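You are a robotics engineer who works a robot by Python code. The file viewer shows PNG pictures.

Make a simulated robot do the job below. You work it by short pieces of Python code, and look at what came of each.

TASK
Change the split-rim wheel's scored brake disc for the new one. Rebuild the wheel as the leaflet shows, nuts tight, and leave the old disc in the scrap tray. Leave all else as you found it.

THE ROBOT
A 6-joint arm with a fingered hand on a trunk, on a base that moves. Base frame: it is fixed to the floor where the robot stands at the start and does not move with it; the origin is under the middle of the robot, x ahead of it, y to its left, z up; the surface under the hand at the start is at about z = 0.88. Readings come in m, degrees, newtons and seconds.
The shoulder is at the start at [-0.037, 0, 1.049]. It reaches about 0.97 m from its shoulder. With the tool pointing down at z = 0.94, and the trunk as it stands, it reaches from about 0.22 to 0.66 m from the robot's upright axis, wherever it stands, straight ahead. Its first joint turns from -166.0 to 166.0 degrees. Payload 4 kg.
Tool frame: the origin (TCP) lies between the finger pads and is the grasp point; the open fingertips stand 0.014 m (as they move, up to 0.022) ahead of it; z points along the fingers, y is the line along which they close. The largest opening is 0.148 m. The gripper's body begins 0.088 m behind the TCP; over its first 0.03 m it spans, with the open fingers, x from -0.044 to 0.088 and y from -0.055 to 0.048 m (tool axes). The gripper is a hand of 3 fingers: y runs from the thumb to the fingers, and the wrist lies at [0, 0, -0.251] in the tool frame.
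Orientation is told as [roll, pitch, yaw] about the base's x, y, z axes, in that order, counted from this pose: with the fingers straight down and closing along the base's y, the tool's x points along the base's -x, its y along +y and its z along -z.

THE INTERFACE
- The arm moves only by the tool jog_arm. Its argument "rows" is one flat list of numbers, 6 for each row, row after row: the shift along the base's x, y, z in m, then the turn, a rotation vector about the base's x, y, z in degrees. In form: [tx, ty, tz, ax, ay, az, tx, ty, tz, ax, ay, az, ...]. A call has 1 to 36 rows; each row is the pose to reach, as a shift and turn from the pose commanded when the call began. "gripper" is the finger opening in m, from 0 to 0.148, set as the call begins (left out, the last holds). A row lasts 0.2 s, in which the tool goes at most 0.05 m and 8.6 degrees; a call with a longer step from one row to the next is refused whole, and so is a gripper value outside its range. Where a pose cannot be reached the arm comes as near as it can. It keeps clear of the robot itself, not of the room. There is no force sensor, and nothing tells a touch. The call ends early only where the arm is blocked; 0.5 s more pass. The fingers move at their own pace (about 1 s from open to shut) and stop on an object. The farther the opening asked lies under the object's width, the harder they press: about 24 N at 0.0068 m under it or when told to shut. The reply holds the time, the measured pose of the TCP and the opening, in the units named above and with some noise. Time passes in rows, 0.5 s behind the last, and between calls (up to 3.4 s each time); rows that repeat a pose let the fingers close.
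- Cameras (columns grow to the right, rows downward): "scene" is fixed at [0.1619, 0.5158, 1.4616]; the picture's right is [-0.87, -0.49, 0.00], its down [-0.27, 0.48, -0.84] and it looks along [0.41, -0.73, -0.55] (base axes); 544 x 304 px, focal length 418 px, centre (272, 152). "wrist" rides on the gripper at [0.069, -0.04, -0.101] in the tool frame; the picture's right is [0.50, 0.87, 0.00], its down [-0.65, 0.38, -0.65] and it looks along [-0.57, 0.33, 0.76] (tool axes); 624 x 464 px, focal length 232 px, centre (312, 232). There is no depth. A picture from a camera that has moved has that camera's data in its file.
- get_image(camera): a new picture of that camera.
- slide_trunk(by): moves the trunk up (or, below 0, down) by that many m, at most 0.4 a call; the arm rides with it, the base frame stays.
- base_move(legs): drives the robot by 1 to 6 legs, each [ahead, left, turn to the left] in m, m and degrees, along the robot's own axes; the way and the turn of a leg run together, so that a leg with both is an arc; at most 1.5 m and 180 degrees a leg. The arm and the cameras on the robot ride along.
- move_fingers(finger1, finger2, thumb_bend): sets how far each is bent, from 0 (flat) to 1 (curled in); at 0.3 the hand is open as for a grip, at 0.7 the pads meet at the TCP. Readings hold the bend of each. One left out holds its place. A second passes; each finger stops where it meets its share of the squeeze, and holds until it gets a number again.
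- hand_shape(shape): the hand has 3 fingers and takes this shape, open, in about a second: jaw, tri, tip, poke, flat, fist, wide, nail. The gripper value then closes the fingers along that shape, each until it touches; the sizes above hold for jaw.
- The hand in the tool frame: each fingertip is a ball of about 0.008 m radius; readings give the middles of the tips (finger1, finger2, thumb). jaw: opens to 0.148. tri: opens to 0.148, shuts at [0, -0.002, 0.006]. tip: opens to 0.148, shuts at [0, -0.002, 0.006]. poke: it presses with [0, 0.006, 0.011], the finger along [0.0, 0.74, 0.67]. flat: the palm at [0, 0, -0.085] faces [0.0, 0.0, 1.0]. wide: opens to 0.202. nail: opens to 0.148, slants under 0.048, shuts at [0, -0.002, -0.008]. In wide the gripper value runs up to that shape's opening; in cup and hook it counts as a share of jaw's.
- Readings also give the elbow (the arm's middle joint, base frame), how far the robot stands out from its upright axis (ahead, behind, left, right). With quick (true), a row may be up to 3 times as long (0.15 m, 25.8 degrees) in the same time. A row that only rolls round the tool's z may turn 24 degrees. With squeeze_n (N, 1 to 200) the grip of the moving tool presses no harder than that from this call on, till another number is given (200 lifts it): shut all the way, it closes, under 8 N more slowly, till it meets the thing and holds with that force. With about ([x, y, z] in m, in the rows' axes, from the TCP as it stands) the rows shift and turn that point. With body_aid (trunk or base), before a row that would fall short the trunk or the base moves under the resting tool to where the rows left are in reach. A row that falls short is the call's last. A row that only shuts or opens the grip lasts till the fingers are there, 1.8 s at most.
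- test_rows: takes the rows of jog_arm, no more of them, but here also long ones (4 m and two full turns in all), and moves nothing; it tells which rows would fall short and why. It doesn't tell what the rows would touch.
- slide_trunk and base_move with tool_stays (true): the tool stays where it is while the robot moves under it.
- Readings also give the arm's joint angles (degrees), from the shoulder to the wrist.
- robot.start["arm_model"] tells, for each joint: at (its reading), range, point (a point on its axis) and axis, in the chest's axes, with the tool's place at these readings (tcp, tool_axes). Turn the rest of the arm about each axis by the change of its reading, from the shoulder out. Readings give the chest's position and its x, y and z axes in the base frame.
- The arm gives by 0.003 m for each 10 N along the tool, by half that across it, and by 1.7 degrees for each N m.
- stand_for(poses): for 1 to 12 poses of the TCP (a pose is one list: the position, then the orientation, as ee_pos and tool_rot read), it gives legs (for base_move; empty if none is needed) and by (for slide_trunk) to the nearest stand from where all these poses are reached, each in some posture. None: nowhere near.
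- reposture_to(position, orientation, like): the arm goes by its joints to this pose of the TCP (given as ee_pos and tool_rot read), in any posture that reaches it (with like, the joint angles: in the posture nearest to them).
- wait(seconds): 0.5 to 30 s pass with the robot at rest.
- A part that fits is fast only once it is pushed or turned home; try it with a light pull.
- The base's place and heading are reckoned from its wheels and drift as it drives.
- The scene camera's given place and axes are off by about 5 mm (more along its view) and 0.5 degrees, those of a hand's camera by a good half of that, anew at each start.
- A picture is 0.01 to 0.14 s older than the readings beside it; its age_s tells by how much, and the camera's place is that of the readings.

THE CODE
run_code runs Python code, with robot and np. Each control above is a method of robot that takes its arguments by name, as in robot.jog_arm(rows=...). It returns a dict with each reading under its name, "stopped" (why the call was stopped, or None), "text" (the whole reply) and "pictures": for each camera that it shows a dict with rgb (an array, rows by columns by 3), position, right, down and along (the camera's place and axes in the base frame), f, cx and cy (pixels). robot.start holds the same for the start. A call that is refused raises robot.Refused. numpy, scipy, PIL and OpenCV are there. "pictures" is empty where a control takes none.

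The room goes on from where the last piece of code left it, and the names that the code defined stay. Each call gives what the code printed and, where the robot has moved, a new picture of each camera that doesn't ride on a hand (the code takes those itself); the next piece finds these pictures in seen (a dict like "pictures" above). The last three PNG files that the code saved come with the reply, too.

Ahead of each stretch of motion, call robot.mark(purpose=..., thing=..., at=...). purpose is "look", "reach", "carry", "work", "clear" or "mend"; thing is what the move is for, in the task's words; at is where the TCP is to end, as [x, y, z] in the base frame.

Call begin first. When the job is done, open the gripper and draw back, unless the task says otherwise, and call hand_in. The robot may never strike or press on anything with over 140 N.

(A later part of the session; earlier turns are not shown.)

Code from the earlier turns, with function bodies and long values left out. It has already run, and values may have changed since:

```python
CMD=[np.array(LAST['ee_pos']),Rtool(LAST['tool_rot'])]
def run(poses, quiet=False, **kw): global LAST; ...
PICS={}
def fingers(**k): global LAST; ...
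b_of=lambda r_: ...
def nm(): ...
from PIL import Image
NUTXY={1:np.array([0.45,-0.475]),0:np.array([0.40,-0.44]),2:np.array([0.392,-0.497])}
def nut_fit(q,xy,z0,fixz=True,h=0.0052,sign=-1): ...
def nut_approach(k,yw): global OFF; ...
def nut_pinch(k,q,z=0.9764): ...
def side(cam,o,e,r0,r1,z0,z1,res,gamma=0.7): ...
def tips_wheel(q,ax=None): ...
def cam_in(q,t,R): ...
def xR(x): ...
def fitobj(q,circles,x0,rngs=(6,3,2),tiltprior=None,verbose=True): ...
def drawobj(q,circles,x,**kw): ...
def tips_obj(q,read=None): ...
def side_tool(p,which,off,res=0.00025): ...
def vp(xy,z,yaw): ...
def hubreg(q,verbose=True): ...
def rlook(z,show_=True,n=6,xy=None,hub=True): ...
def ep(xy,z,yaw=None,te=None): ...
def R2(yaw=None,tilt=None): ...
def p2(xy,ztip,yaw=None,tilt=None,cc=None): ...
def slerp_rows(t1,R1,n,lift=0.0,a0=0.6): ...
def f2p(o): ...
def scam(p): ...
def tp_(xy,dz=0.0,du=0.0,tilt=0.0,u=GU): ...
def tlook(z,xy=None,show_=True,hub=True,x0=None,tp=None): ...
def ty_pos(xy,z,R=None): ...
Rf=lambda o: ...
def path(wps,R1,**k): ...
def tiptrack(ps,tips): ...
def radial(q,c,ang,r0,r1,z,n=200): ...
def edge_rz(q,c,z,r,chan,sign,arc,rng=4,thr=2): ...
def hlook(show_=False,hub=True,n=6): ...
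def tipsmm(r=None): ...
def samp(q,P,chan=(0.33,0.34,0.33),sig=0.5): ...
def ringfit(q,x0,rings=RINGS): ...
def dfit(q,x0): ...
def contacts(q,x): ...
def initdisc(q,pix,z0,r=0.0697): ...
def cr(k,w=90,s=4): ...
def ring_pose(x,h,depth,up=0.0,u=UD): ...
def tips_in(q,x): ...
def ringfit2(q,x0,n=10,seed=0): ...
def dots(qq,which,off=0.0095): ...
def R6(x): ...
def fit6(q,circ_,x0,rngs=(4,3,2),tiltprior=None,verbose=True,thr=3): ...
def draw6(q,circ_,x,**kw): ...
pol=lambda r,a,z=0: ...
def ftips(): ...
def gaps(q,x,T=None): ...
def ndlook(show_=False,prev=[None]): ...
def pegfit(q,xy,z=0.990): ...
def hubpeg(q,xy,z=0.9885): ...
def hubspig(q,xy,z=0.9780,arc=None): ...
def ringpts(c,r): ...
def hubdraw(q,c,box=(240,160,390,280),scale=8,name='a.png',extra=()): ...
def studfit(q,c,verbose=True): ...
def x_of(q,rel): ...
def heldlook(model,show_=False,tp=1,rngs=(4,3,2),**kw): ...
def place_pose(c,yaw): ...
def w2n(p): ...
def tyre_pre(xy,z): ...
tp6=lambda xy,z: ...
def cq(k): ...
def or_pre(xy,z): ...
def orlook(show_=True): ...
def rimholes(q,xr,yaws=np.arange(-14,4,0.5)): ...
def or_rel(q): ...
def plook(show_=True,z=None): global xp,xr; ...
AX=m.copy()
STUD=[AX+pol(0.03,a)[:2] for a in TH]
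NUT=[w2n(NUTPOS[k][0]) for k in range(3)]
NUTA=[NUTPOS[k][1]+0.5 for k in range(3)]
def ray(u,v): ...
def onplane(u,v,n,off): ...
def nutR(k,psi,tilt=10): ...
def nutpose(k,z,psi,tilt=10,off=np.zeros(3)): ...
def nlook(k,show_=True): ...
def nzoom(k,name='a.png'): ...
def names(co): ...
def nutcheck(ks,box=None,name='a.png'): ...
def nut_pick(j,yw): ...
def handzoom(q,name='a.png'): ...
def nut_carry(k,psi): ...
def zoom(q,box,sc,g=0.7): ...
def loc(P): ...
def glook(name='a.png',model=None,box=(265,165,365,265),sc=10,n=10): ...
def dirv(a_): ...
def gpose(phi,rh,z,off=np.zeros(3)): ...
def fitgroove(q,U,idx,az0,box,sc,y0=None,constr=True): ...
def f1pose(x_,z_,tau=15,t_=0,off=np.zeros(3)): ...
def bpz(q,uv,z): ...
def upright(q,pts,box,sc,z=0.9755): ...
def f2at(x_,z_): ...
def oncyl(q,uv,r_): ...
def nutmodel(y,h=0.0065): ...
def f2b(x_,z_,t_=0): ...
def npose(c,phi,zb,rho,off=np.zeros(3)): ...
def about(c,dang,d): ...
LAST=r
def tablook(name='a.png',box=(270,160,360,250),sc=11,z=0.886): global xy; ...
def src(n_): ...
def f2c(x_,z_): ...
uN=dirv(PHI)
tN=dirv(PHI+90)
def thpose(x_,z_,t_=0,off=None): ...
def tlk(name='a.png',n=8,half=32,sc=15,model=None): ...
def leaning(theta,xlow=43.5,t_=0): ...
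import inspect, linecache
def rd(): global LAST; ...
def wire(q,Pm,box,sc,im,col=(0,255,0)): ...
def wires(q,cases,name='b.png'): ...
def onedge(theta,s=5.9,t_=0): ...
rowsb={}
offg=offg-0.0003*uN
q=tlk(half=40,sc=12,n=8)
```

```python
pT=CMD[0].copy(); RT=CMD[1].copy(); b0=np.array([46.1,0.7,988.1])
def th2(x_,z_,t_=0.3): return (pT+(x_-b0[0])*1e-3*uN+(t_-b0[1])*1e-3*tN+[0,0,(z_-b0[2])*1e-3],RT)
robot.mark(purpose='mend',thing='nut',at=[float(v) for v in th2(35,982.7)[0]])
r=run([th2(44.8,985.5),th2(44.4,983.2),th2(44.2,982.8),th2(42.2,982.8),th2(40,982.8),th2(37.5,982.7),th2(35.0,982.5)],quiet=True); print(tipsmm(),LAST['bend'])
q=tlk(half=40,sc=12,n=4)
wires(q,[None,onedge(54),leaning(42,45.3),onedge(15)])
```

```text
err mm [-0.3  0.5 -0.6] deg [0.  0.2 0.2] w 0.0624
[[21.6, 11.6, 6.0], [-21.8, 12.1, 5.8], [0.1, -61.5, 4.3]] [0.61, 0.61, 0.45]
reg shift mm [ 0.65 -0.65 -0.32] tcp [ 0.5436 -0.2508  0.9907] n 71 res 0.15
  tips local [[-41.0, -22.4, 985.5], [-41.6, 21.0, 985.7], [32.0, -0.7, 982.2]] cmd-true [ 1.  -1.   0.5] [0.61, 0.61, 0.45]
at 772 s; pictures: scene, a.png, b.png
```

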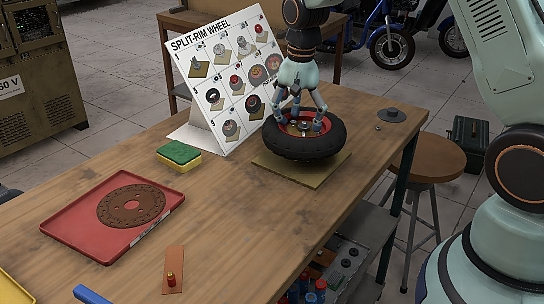

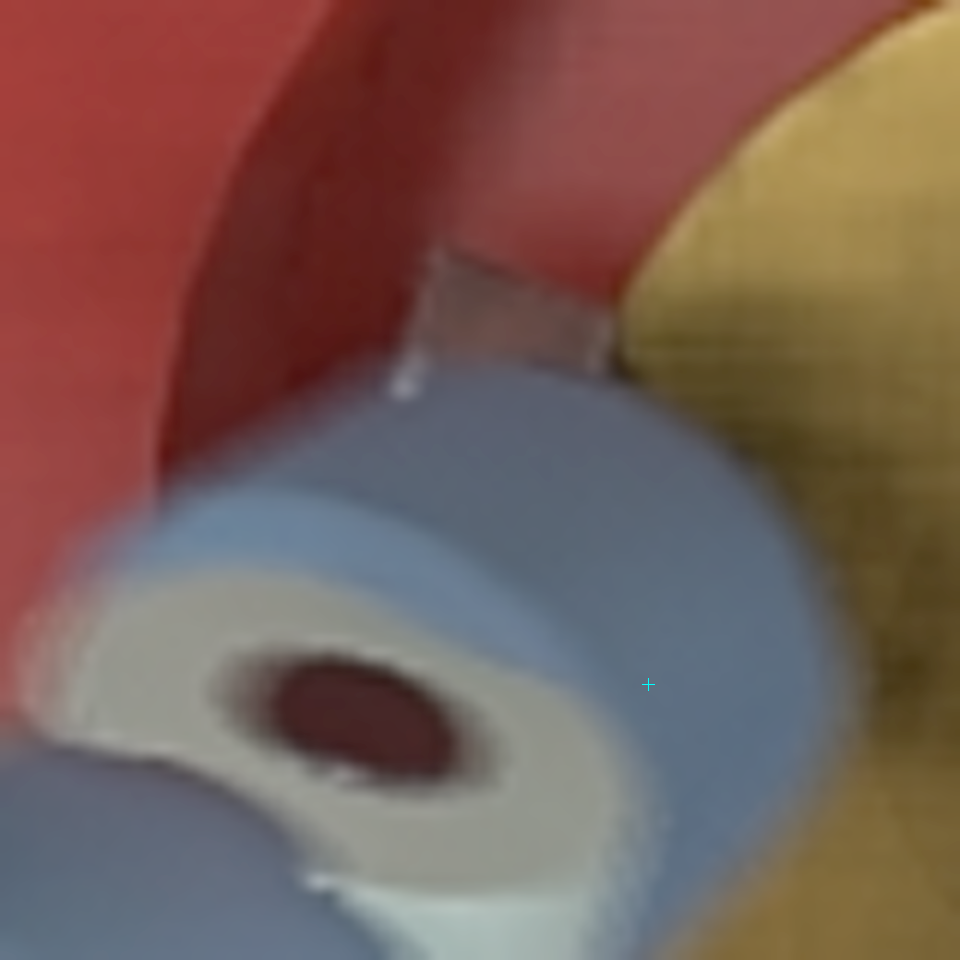

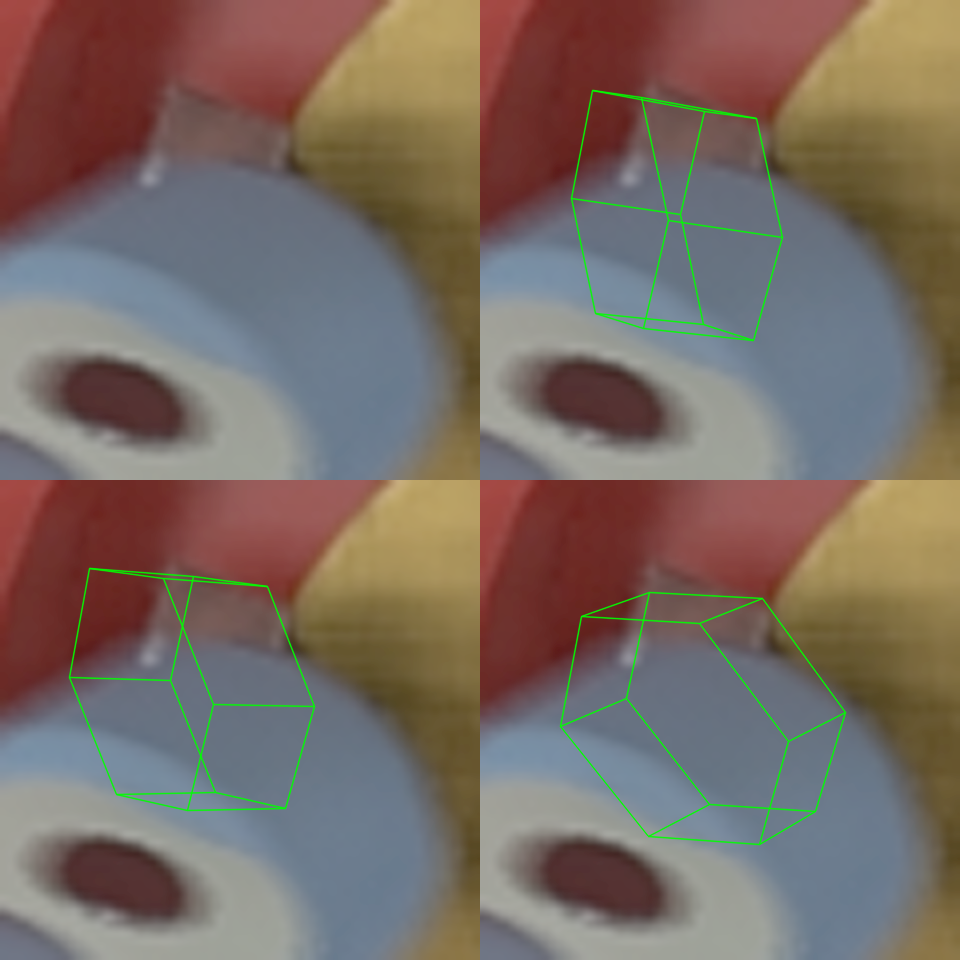

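```python
q=tlk(half=40,sc=12,n=8)
wires(q,[None,leaning(90,40.2),leaning(80,40.9),leaning(70,41.8)])
```

```text
reg shift mm [ 1.48 -0.97 -0.38] tcp [ 0.544  -0.2511  0.9907] n 70 res 0.13
  tips local [[-41.4, -22.3, 985.5], [-42.0, 21.1, 985.7], [31.6, -0.5, 982.1]] cmd-true [ 1.4 -1.2  0.5] [0.61, 0.61, 0.45]
at 773 s; pictures: a.png, b.png
```

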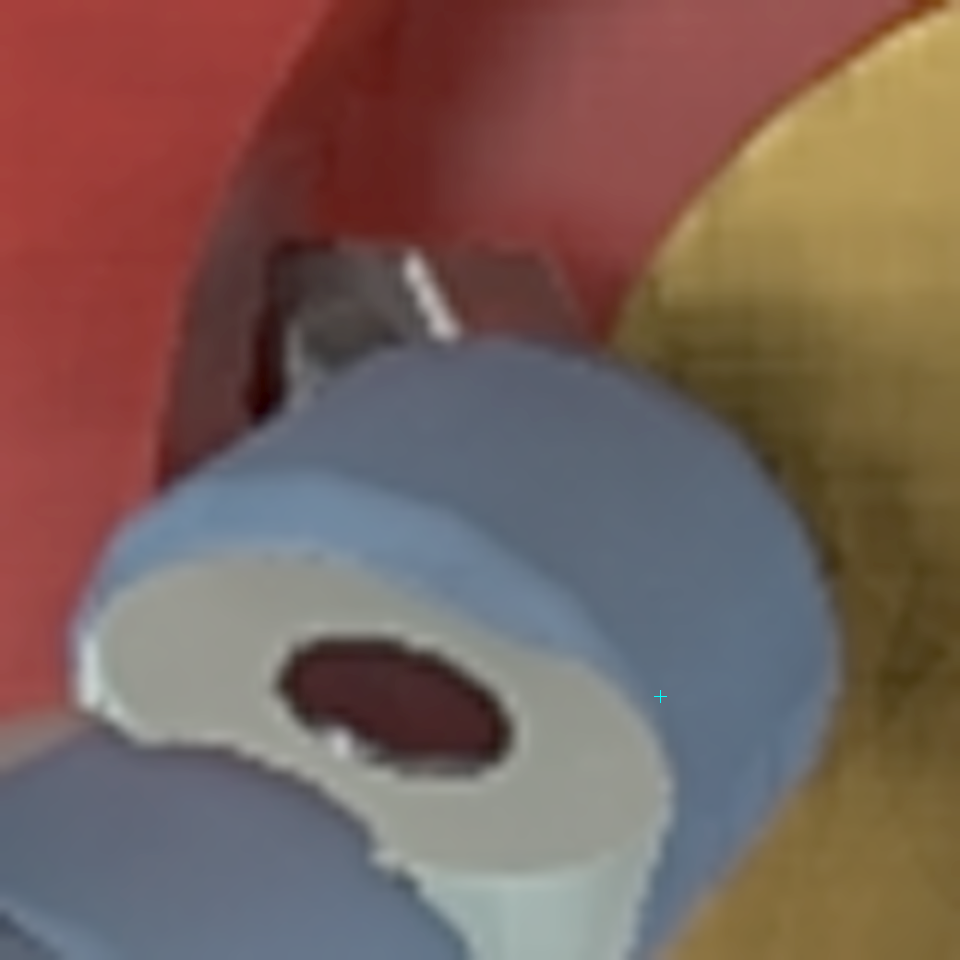

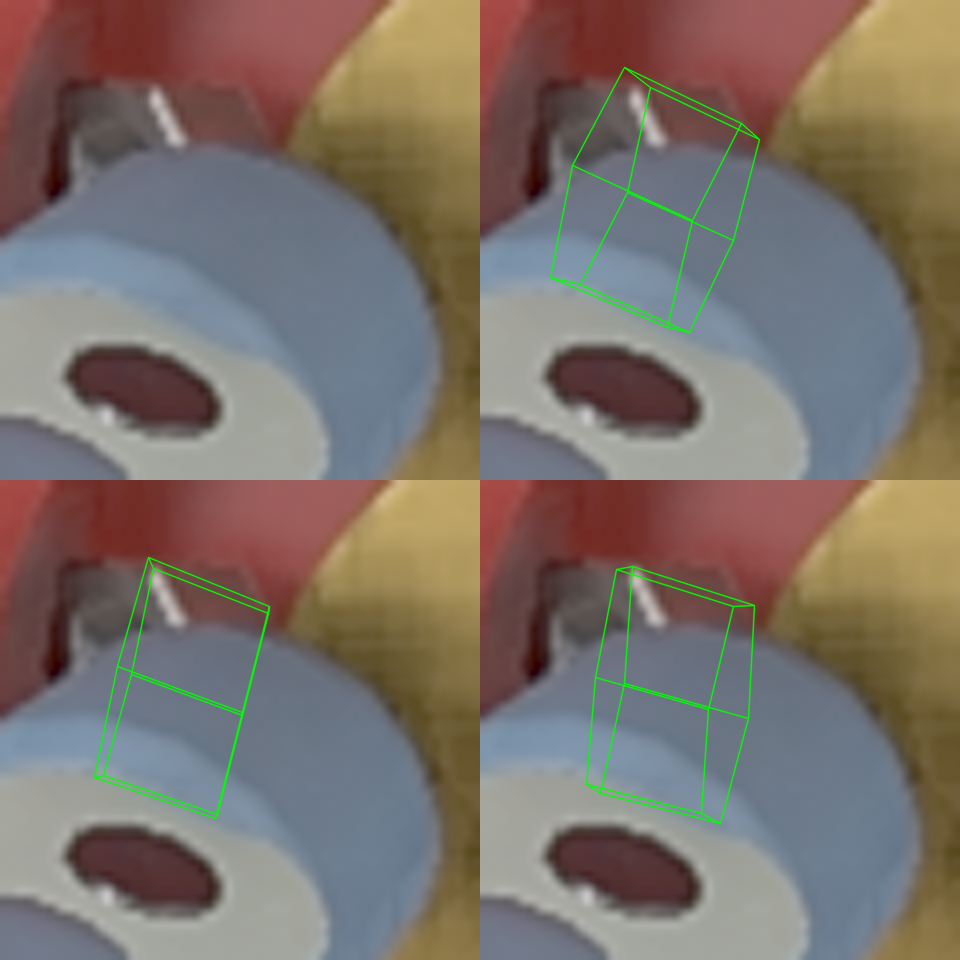

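```python
robot.mark(purpose='mend',thing='nut',at=[float(v) for v in th2(41,987)[0]])
r=run([th2(35,986),th2(37,988.5),th2(43.0,988.0)],quiet=True)
r=fingers(finger1=0.665,finger2=0.665,thumb_bend=0.39)
q=tlk(half=40,sc=12,n=8)
wires(q,[None,leaning(38,46.1),leaning(42,45.3),leaning(38,46.1,-1.5)])
```

```text
err mm [-0.  -0.9  1. ] deg [ 0.1 -0.   0.1] w 0.0641
  fingers None [0.66, 0.66, 0.41] [[14.5, 7.4, 6.2], [-12.8, 7.9, 6.3], [0.1, -65.3, 6.4]] [0.5351, -0.2496, 0.9978]
reg shift mm [ 0.67 -0.03 -0.76] tcp [ 0.5358 -0.2502  0.9965] n 71 res 0.1
  tips local [[-29.0, -15.0, 990.9], [-29.6, 12.3, 990.8], [43.5, -0.4, 985.5]] cmd-true [ 1.1 -1.4  0.2] [0.66, 0.66, 0.41]
at 775 s; pictures: scene, a.png, b.png
```

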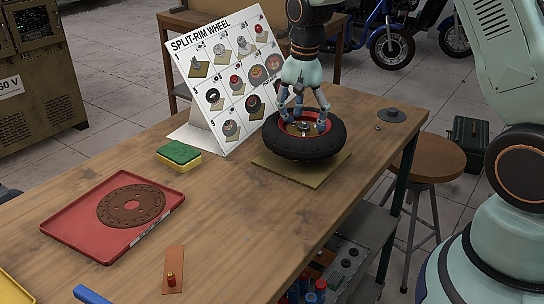

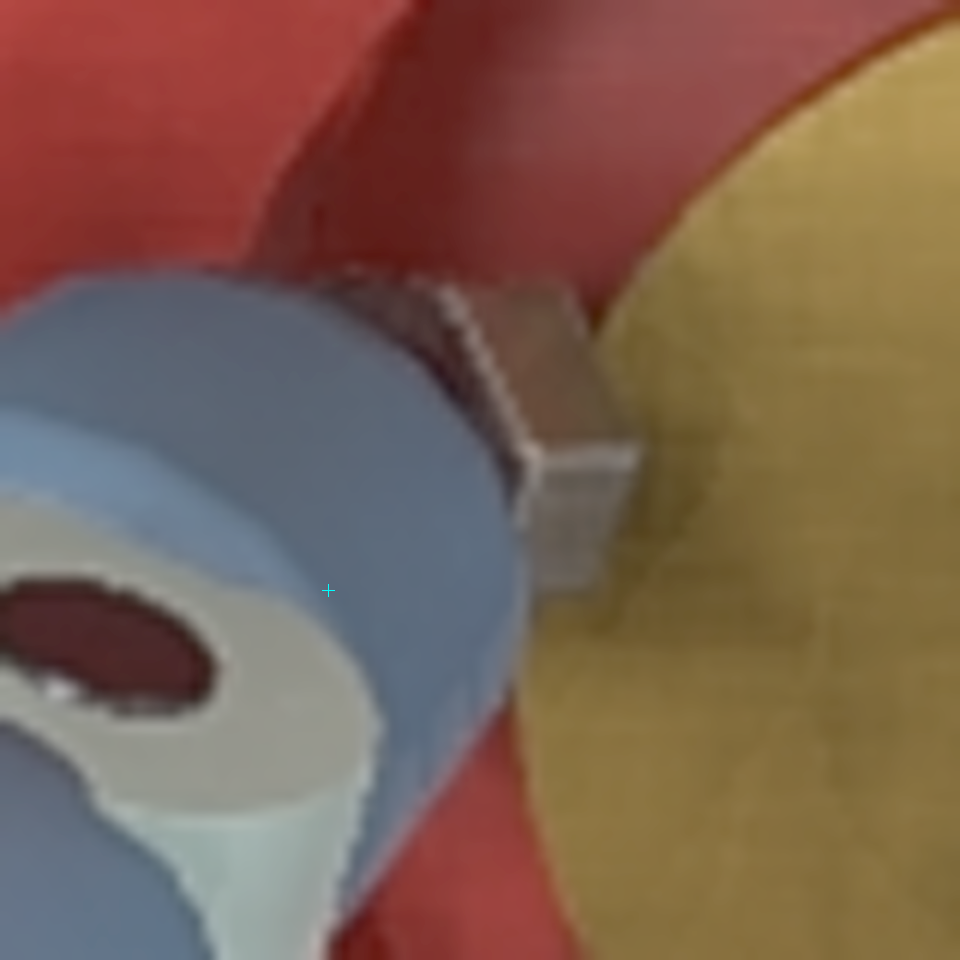

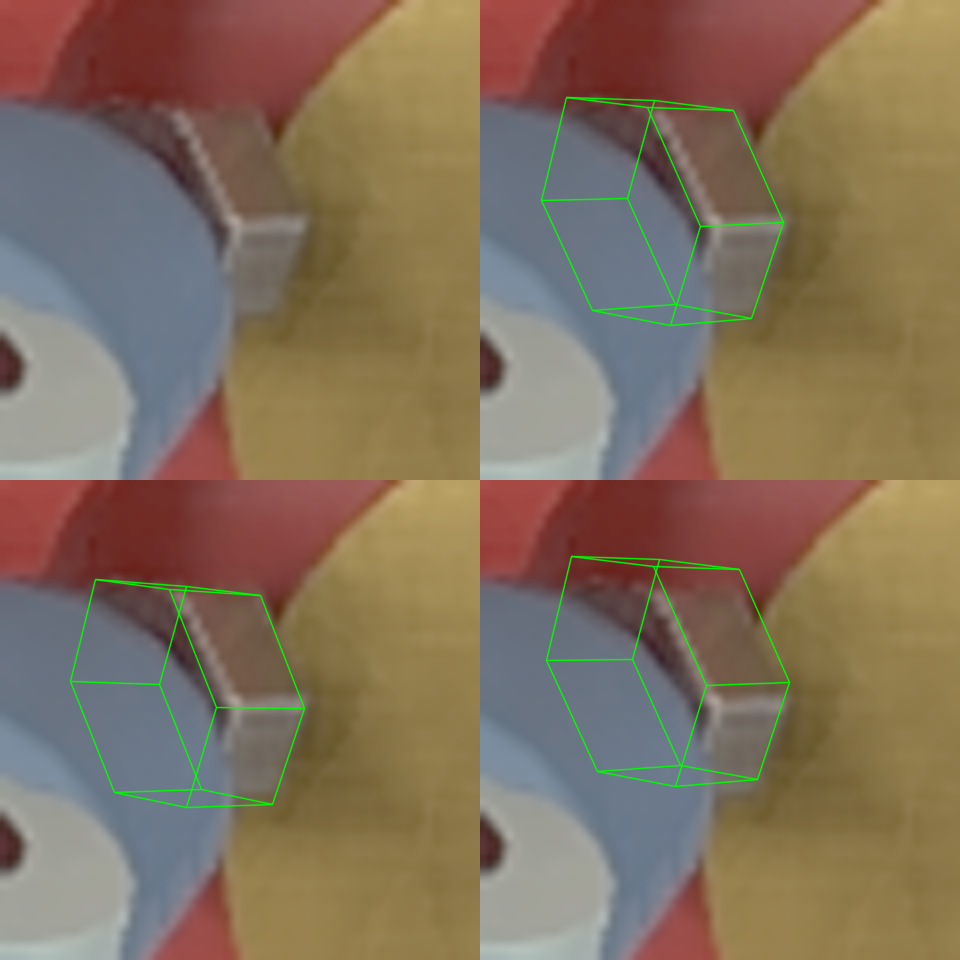

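```python
pT=CMD[0].copy(); RT=CMD[1].copy(); b0=np.array([43.6,-0.4,985.6])
robot.mark(purpose='mend',thing='nut',at=[float(v) for v in th2(33,980.3,0)[0]])
r=run([th2(44.1,983.0,0),th2(43.3,981.8,0),th2(41.8,980.9,0),th2(40.0,980.4,0),th2(38,980.2,0),th2(36,980.2,0),th2(34,980.2,0)],quiet=True); print(tipsmm(),LAST['bend'])
q=tlk(half=40,sc=12,n=2,name='c.png')
q=tlk(half=40,sc=12,n=6)
def flatn(xc,t_=0): 
    Pm_=leaning(0,xc+6.5,t_); Pm_[:,2]+=0.0048; return Pm_
wires(q,[None,flatn(34),flatn(38),leaning(38,46.1)])
```

```text
err mm [ 0.4  0.1 -0. ] deg [ 0.1 -0.   0.1] w 0.0684
[[14.5, 7.4, 6.2], [-12.8, 7.9, 6.3], [-0.2, -74.1, 5.5]] [0.66, 0.66, 0.37]
reg shift mm [ 0.53 -0.94 -0.27] tcp [ 0.5456 -0.2512  0.9915] n 70 res 0.14
  tips local [[-38.9, -15.2, 985.9], [-39.5, 12.1, 985.8], [42.4, -0.3, 980.8]] cmd-true [ 1.4 -0.7 -0.2] [0.66, 0.66, 0.37]
reg shift mm [ 0.47 -0.99 -0.21] tcp [ 0.5456 -0.2513  0.9916] n 71 res 0.13
  tips local [[-38.8, -15.1, 986.0], [-39.4, 12.2, 985.9], [42.5, -0.2, 980.9]] cmd-true [ 1.4 -0.8 -0.3] [0.66, 0.66, 0.37]
at 777 s; pictures: scene, c.png, a.png, b.png
```

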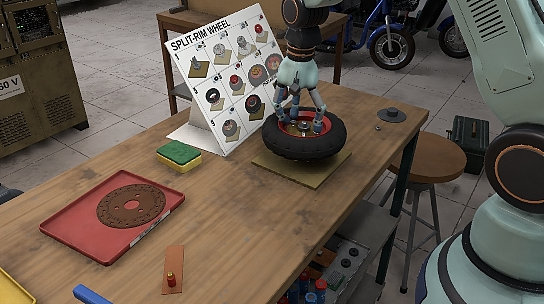

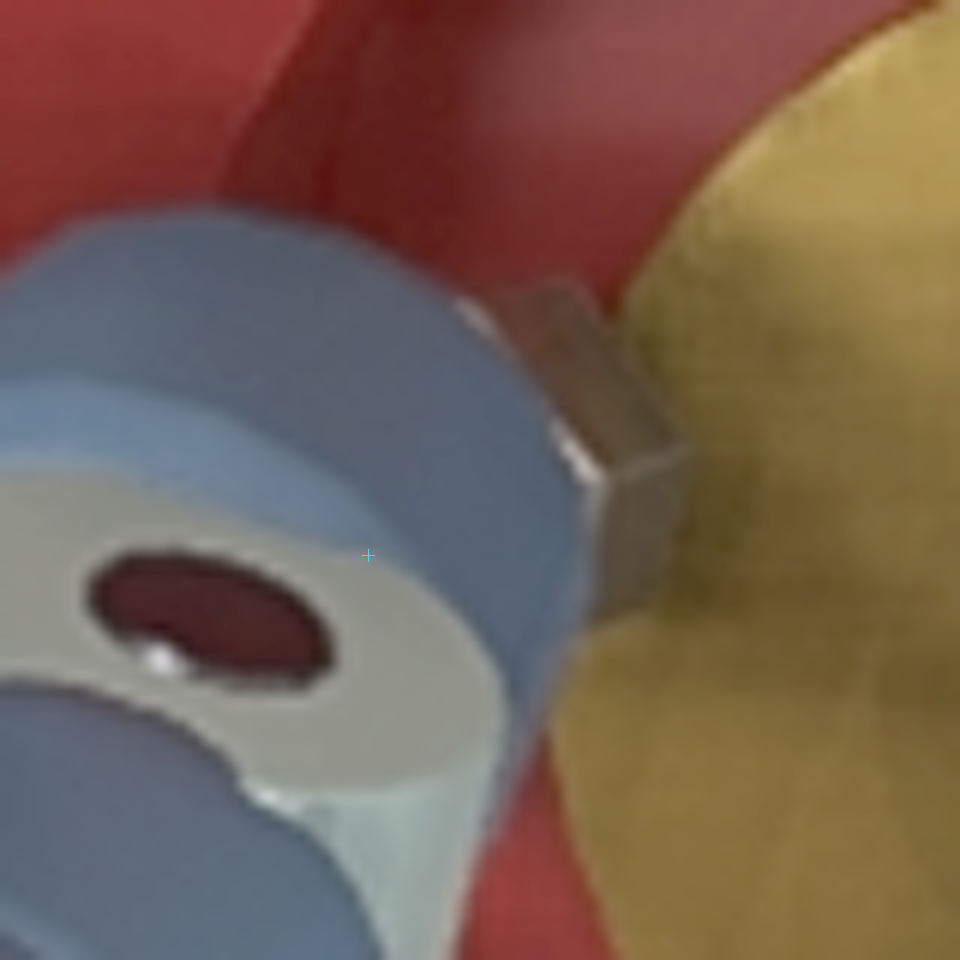

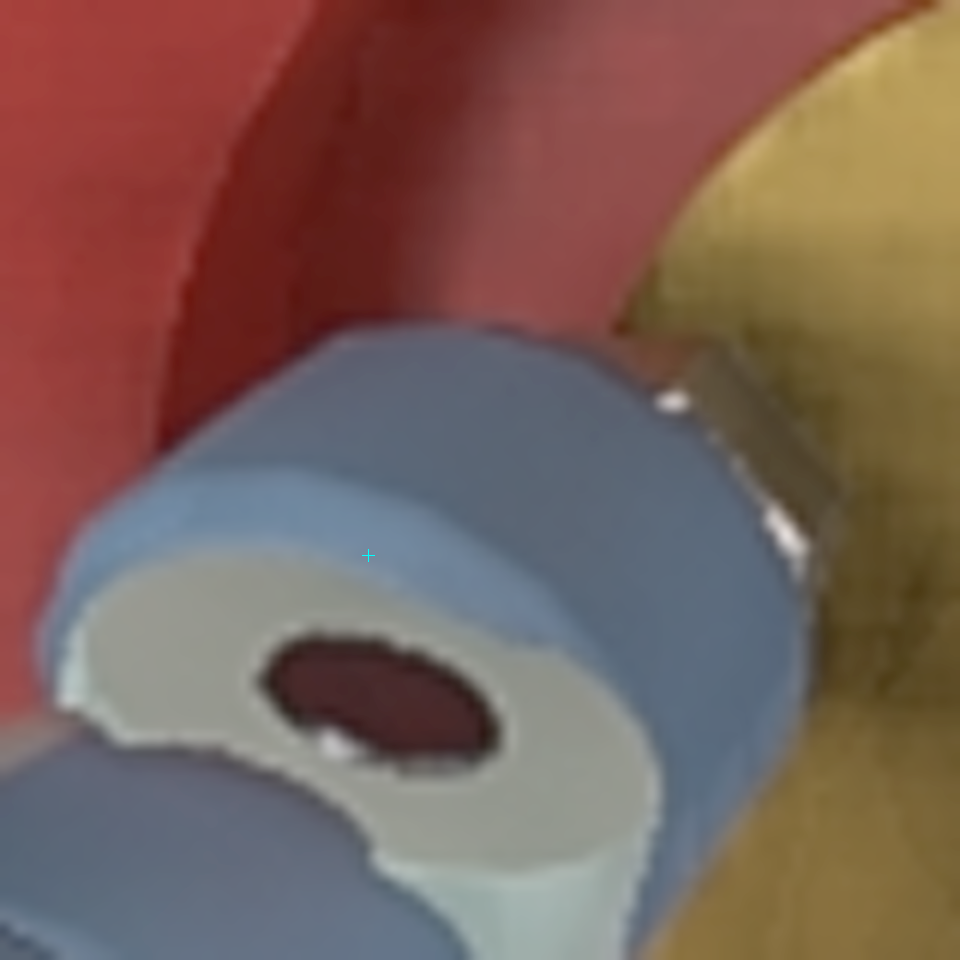

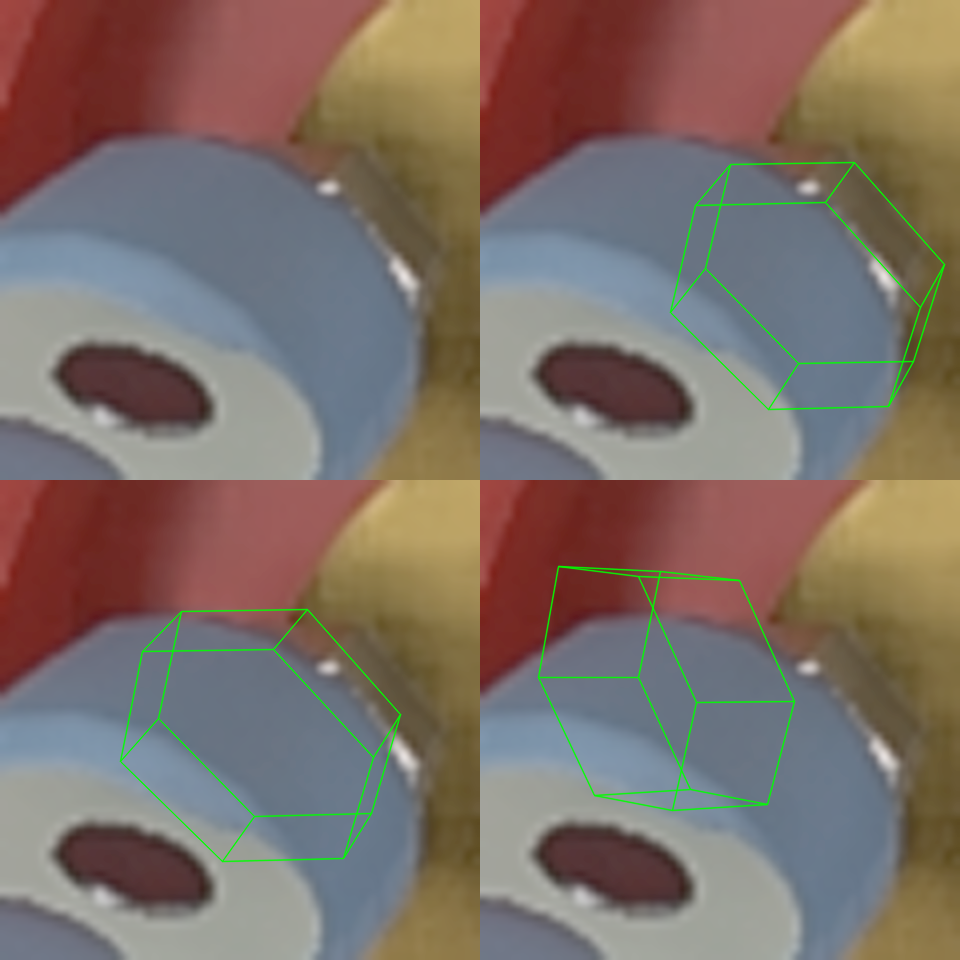

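```python
robot.mark(purpose='mend',thing='nut',at=[float(v) for v in th2(26.5,980.4,0)[0]])
r=run([th2(32,980.3,-0.3),th2(30,980.4,-0.3),th2(28,980.4,-0.3),th2(26.8,980.6,-0.3),th2(26.6,980.8,-0.3)],quiet=True); print(tipsmm(),LAST['bend'])
q=tlk(half=40,sc=12,n=2,name='c.png')
q=tlk(half=50,sc=9,n=6)
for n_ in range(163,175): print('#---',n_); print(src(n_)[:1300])
```

```text
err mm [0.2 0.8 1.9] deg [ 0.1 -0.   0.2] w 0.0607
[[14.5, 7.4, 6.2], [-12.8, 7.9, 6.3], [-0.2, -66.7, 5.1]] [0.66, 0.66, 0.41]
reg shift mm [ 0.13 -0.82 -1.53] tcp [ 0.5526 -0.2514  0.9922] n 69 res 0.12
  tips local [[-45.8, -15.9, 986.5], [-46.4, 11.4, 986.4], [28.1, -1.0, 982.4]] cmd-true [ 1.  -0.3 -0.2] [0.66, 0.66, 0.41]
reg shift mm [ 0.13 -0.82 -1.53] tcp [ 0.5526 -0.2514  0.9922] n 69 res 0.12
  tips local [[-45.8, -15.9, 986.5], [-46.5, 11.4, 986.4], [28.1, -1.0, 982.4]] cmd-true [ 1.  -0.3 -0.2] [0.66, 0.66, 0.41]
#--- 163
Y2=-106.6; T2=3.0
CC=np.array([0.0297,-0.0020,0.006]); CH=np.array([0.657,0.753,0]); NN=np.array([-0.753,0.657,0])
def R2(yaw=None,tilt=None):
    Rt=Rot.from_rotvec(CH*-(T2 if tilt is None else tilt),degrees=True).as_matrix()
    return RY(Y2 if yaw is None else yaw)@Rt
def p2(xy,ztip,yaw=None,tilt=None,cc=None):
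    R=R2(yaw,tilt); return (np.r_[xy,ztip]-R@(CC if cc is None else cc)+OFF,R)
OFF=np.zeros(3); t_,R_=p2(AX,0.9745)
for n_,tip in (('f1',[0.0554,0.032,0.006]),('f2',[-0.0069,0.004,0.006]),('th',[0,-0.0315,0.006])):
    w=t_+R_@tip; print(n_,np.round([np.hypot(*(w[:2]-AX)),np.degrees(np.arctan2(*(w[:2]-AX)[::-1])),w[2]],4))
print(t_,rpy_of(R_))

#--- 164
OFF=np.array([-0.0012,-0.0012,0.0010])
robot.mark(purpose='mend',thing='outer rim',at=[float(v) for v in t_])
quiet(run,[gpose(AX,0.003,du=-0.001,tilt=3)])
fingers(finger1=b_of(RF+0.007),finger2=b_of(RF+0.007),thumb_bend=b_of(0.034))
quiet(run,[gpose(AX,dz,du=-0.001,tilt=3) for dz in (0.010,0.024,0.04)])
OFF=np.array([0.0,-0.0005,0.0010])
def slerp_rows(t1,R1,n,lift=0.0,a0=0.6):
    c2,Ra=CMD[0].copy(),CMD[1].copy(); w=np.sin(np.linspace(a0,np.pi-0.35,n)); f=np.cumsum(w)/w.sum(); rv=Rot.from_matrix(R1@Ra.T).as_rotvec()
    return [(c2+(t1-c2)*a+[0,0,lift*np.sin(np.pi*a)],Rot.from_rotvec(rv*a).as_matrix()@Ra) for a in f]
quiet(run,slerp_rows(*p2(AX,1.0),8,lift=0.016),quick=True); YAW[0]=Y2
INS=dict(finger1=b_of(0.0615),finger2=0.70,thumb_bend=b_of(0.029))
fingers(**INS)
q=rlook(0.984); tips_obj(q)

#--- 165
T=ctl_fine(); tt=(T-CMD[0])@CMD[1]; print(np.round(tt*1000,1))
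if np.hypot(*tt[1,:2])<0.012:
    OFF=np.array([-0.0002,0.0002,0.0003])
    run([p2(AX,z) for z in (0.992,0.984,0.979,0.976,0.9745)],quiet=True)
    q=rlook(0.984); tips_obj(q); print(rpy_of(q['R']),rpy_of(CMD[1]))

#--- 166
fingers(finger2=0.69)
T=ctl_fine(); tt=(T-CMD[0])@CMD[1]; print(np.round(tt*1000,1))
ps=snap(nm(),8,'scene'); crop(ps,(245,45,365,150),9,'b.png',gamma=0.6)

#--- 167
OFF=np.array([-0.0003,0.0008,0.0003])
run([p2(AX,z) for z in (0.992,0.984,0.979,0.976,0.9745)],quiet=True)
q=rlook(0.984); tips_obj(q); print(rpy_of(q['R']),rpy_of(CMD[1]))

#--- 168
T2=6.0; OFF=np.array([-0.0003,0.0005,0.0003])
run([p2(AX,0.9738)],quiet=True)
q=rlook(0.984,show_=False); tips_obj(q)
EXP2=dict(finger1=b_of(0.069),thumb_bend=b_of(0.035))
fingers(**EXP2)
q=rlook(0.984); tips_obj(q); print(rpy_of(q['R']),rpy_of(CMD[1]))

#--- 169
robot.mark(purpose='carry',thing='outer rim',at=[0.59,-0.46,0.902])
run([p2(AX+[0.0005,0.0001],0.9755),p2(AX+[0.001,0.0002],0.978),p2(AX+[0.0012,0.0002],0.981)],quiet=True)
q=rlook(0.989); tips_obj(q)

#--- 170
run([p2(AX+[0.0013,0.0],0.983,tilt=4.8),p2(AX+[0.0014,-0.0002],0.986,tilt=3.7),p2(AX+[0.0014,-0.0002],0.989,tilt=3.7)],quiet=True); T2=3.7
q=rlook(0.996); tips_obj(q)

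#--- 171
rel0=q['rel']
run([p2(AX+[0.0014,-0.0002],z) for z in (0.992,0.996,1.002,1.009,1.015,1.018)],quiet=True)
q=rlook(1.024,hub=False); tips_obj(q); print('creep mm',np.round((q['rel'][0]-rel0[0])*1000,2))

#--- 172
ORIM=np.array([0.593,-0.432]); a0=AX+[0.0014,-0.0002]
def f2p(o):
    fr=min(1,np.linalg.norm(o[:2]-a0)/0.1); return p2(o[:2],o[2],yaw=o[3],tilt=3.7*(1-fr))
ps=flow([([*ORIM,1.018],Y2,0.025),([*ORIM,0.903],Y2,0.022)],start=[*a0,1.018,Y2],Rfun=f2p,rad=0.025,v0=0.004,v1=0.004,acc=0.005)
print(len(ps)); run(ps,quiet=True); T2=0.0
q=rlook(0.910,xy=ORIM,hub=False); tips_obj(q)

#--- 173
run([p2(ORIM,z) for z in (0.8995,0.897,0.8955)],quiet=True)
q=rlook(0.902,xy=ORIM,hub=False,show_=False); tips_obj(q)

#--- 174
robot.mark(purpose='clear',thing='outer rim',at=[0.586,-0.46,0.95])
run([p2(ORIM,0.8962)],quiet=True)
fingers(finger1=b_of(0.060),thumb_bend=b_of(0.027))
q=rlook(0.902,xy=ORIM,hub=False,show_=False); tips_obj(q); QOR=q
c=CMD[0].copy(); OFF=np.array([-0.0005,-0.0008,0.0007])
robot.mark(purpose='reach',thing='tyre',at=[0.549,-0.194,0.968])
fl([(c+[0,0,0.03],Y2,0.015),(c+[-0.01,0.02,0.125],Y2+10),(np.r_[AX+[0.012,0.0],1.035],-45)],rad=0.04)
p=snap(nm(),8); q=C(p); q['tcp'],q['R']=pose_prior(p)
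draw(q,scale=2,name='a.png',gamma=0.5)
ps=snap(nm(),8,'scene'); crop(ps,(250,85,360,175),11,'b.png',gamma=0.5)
at 778 s; pictures: scene, c.png, a.png
```

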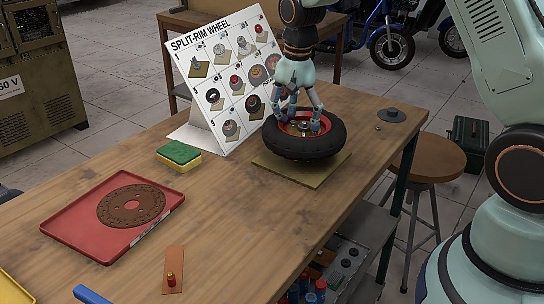

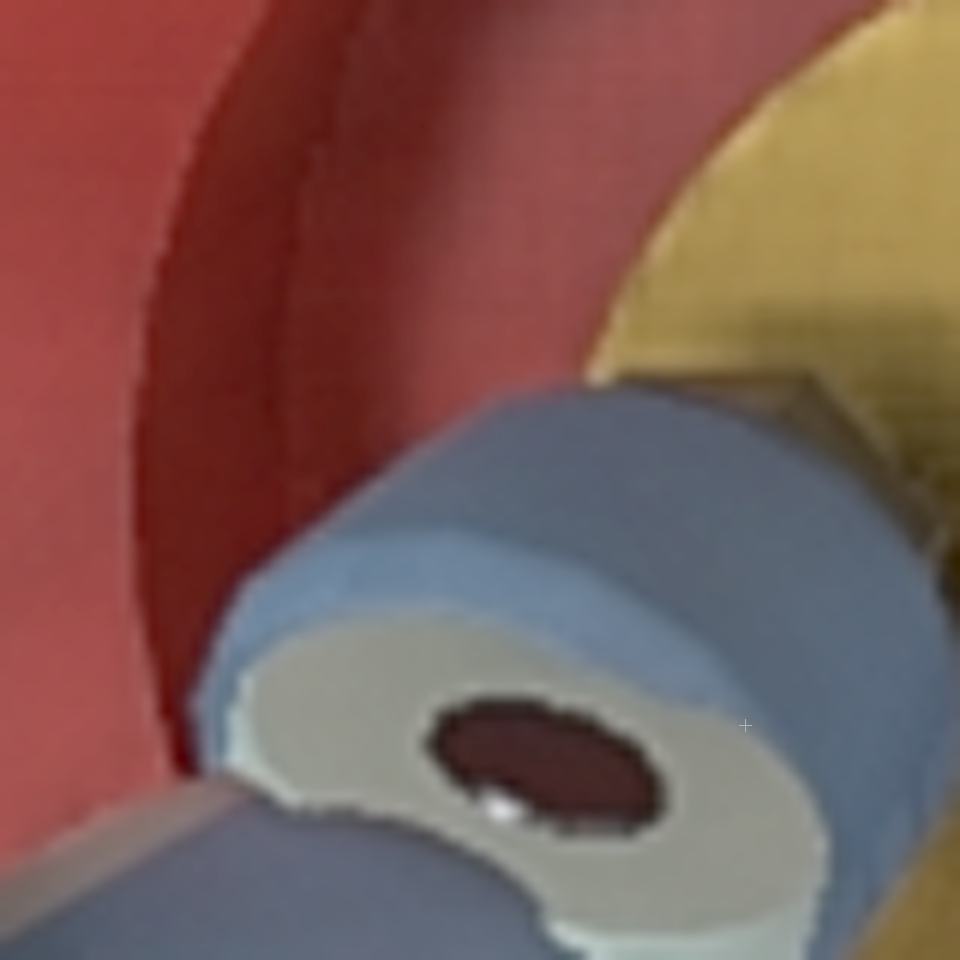

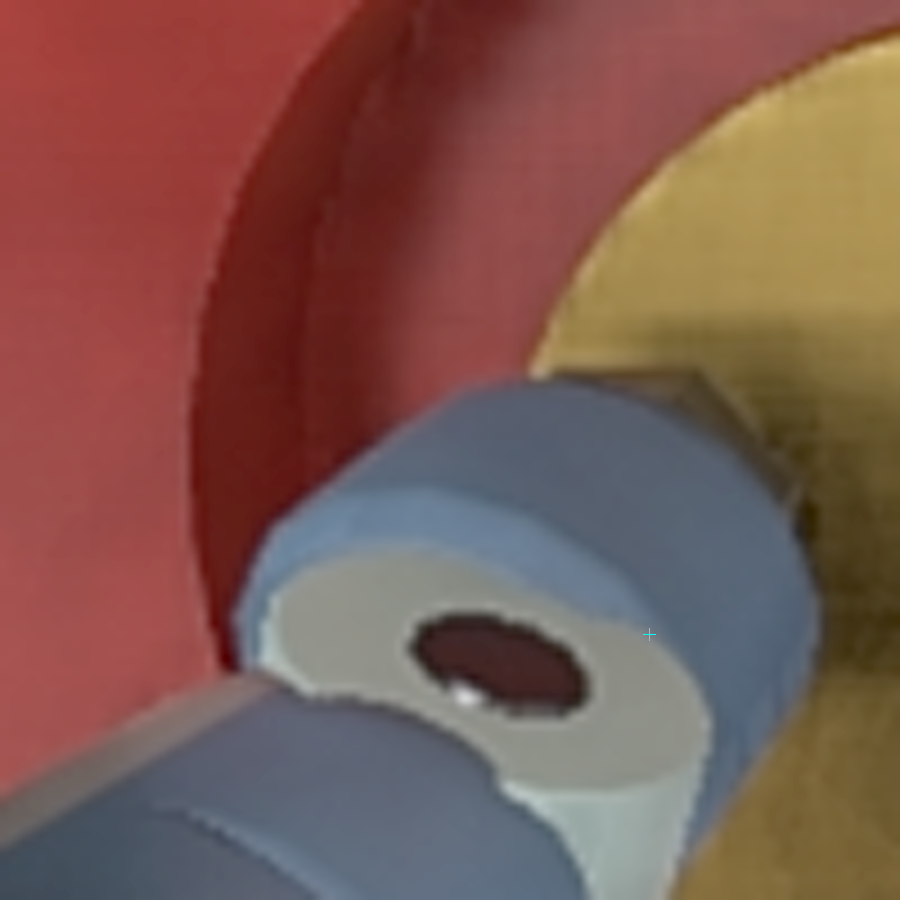

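```python
T2=6.0; OFF=np.zeros(3); t_,R_=p2(AX,0.9738)
for n_,tip in (('f1',[0.0554,0.032,0.006]),('f2',[-0.0069,0.004,0.006]),('th',[0,-0.0315,0.006])):
    w=t_+R_@tip; print(n_,np.round([np.hypot(*(w[:2]-AX))*1000,np.degrees(np.arctan2(*(w[:2]-AX)[::-1])),w[2]*1000],1),np.round(loc(w),1))
print('NUT',NUT,'NUTA',NUTA,'NUTXY',NUTXY,[w2n(np.array(v)) for v in (NUTXY.values() if isinstance(NUTXY,dict) else NUTXY)])
print('cap',w2n(np.array([0.38,-0.588])),'STUD',STUD)
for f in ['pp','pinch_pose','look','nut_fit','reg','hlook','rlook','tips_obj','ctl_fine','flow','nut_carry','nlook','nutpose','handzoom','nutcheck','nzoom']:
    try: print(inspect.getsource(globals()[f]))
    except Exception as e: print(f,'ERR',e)
```

```text
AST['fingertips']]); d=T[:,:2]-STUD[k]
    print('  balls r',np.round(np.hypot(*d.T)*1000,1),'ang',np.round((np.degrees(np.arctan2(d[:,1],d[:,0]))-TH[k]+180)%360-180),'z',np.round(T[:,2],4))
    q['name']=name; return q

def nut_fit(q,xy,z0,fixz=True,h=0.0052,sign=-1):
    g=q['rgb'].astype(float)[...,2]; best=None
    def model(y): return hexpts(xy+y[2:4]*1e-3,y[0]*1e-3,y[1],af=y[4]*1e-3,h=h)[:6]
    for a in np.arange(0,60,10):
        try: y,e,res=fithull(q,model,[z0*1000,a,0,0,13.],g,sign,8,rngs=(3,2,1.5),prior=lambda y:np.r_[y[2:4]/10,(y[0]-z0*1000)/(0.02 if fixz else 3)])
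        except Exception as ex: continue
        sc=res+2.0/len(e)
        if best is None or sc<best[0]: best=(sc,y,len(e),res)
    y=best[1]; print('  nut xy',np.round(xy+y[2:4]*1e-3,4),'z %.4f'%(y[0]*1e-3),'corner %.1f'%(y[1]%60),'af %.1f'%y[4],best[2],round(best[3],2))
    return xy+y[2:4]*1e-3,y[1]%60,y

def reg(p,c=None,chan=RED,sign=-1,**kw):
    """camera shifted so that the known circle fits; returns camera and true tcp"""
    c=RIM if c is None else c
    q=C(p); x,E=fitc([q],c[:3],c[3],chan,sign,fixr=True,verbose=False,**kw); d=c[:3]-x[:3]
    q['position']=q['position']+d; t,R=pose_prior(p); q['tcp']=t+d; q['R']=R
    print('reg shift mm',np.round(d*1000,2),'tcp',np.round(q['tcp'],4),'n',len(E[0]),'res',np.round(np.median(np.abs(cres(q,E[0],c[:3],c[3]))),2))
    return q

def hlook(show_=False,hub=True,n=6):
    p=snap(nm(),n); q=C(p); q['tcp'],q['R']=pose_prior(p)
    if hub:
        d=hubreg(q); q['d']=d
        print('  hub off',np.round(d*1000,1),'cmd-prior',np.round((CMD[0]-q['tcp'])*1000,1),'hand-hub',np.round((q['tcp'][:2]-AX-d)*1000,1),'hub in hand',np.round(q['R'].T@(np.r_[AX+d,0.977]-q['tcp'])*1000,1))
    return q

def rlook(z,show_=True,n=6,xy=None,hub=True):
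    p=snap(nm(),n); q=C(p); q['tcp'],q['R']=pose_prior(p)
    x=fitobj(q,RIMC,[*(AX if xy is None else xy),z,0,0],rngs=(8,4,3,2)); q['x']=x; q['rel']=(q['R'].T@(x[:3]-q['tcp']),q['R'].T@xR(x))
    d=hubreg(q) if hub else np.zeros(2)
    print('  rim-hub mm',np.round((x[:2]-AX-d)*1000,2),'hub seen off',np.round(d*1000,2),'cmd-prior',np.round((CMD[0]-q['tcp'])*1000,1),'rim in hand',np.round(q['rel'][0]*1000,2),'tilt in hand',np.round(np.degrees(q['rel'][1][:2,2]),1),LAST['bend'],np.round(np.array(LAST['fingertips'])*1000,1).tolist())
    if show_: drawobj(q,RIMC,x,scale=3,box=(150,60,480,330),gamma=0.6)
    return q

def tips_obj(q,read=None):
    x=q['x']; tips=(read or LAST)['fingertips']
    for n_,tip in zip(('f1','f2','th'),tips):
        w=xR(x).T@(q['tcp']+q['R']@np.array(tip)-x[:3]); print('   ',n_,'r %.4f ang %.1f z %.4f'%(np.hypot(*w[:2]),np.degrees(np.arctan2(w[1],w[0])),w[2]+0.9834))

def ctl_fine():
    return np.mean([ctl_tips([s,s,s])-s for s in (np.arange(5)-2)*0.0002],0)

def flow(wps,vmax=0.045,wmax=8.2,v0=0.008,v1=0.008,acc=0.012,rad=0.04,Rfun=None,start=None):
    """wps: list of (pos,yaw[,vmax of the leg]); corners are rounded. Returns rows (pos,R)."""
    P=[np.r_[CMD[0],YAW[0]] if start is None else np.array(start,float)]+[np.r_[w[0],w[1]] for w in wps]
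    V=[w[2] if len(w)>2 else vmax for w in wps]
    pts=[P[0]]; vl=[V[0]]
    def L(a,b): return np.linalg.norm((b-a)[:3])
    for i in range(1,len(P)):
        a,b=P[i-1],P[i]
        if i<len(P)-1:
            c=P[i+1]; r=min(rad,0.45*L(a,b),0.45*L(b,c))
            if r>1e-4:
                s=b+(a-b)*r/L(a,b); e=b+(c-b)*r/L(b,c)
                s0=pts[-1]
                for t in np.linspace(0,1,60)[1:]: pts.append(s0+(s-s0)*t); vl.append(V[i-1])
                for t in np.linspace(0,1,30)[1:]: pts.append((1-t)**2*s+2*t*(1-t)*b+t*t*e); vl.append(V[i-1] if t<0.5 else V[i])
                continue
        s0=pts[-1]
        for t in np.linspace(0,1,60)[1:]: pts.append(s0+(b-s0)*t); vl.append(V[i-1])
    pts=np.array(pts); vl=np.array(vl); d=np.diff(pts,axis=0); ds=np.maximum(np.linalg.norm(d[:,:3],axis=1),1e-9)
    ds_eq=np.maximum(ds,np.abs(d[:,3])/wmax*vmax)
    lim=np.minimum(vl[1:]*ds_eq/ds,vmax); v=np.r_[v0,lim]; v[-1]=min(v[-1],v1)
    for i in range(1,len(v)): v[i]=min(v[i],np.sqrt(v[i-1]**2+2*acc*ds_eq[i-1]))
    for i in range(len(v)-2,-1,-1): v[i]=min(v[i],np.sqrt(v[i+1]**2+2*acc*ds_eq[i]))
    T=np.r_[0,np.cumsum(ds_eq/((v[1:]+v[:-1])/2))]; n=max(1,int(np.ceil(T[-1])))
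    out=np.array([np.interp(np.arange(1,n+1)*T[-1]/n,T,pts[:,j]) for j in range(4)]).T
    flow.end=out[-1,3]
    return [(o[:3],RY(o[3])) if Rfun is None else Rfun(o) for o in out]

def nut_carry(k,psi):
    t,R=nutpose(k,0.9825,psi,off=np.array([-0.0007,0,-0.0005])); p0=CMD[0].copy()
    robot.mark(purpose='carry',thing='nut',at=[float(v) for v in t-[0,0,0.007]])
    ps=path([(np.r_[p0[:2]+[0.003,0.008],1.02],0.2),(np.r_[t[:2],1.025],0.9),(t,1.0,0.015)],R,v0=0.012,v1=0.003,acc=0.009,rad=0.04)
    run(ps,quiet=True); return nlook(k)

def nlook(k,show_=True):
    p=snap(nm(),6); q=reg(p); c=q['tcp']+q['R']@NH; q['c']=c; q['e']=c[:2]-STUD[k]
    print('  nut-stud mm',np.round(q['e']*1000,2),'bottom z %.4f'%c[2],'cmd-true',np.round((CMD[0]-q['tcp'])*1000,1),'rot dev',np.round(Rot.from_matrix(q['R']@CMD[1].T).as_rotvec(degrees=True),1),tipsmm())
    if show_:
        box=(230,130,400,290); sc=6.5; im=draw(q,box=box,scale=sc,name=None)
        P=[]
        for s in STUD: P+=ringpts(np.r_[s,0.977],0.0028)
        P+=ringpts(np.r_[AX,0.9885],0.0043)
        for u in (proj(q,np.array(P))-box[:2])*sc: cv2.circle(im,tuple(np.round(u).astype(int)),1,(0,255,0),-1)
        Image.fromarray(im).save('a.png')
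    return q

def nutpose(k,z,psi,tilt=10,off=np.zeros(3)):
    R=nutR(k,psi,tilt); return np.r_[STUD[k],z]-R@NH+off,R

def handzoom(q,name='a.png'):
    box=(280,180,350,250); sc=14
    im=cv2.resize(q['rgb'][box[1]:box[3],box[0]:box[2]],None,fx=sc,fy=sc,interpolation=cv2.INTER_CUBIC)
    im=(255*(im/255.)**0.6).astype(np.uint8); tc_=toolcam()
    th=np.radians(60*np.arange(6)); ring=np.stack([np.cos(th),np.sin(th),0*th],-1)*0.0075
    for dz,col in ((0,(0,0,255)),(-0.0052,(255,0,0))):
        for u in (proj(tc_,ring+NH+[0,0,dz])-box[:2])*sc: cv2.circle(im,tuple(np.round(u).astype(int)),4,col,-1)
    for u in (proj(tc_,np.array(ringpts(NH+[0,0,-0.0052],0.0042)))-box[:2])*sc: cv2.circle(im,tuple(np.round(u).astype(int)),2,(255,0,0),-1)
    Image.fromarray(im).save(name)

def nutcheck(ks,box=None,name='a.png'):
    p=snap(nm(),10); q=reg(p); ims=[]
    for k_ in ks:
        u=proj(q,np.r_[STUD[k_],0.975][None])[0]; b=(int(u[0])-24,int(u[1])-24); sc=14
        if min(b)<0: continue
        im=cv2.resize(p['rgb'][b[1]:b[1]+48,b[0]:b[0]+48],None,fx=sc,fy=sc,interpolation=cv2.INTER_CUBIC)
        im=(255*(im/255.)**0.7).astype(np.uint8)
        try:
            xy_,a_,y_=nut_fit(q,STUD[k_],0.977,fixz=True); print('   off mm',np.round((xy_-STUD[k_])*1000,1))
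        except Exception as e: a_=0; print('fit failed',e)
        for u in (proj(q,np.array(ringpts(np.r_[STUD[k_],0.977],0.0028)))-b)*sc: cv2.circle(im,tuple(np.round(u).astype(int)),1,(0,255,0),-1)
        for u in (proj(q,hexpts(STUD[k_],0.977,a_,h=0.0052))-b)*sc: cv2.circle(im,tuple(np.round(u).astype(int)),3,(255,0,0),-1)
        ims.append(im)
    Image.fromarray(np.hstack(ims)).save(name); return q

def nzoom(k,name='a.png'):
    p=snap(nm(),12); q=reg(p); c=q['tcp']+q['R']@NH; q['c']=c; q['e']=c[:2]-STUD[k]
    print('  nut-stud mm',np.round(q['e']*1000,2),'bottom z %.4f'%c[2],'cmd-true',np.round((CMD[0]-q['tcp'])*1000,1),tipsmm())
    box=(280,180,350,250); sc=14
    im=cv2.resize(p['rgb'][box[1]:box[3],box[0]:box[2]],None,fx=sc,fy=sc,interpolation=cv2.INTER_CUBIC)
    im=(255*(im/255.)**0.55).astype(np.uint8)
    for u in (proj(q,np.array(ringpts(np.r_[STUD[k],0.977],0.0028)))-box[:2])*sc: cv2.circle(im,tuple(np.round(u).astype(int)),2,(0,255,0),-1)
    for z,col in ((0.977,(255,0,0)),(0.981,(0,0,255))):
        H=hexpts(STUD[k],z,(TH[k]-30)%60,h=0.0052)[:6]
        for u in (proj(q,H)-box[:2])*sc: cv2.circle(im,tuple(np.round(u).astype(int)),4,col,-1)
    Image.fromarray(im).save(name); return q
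at 778 s; pictures: none, as the robot has not moved
```

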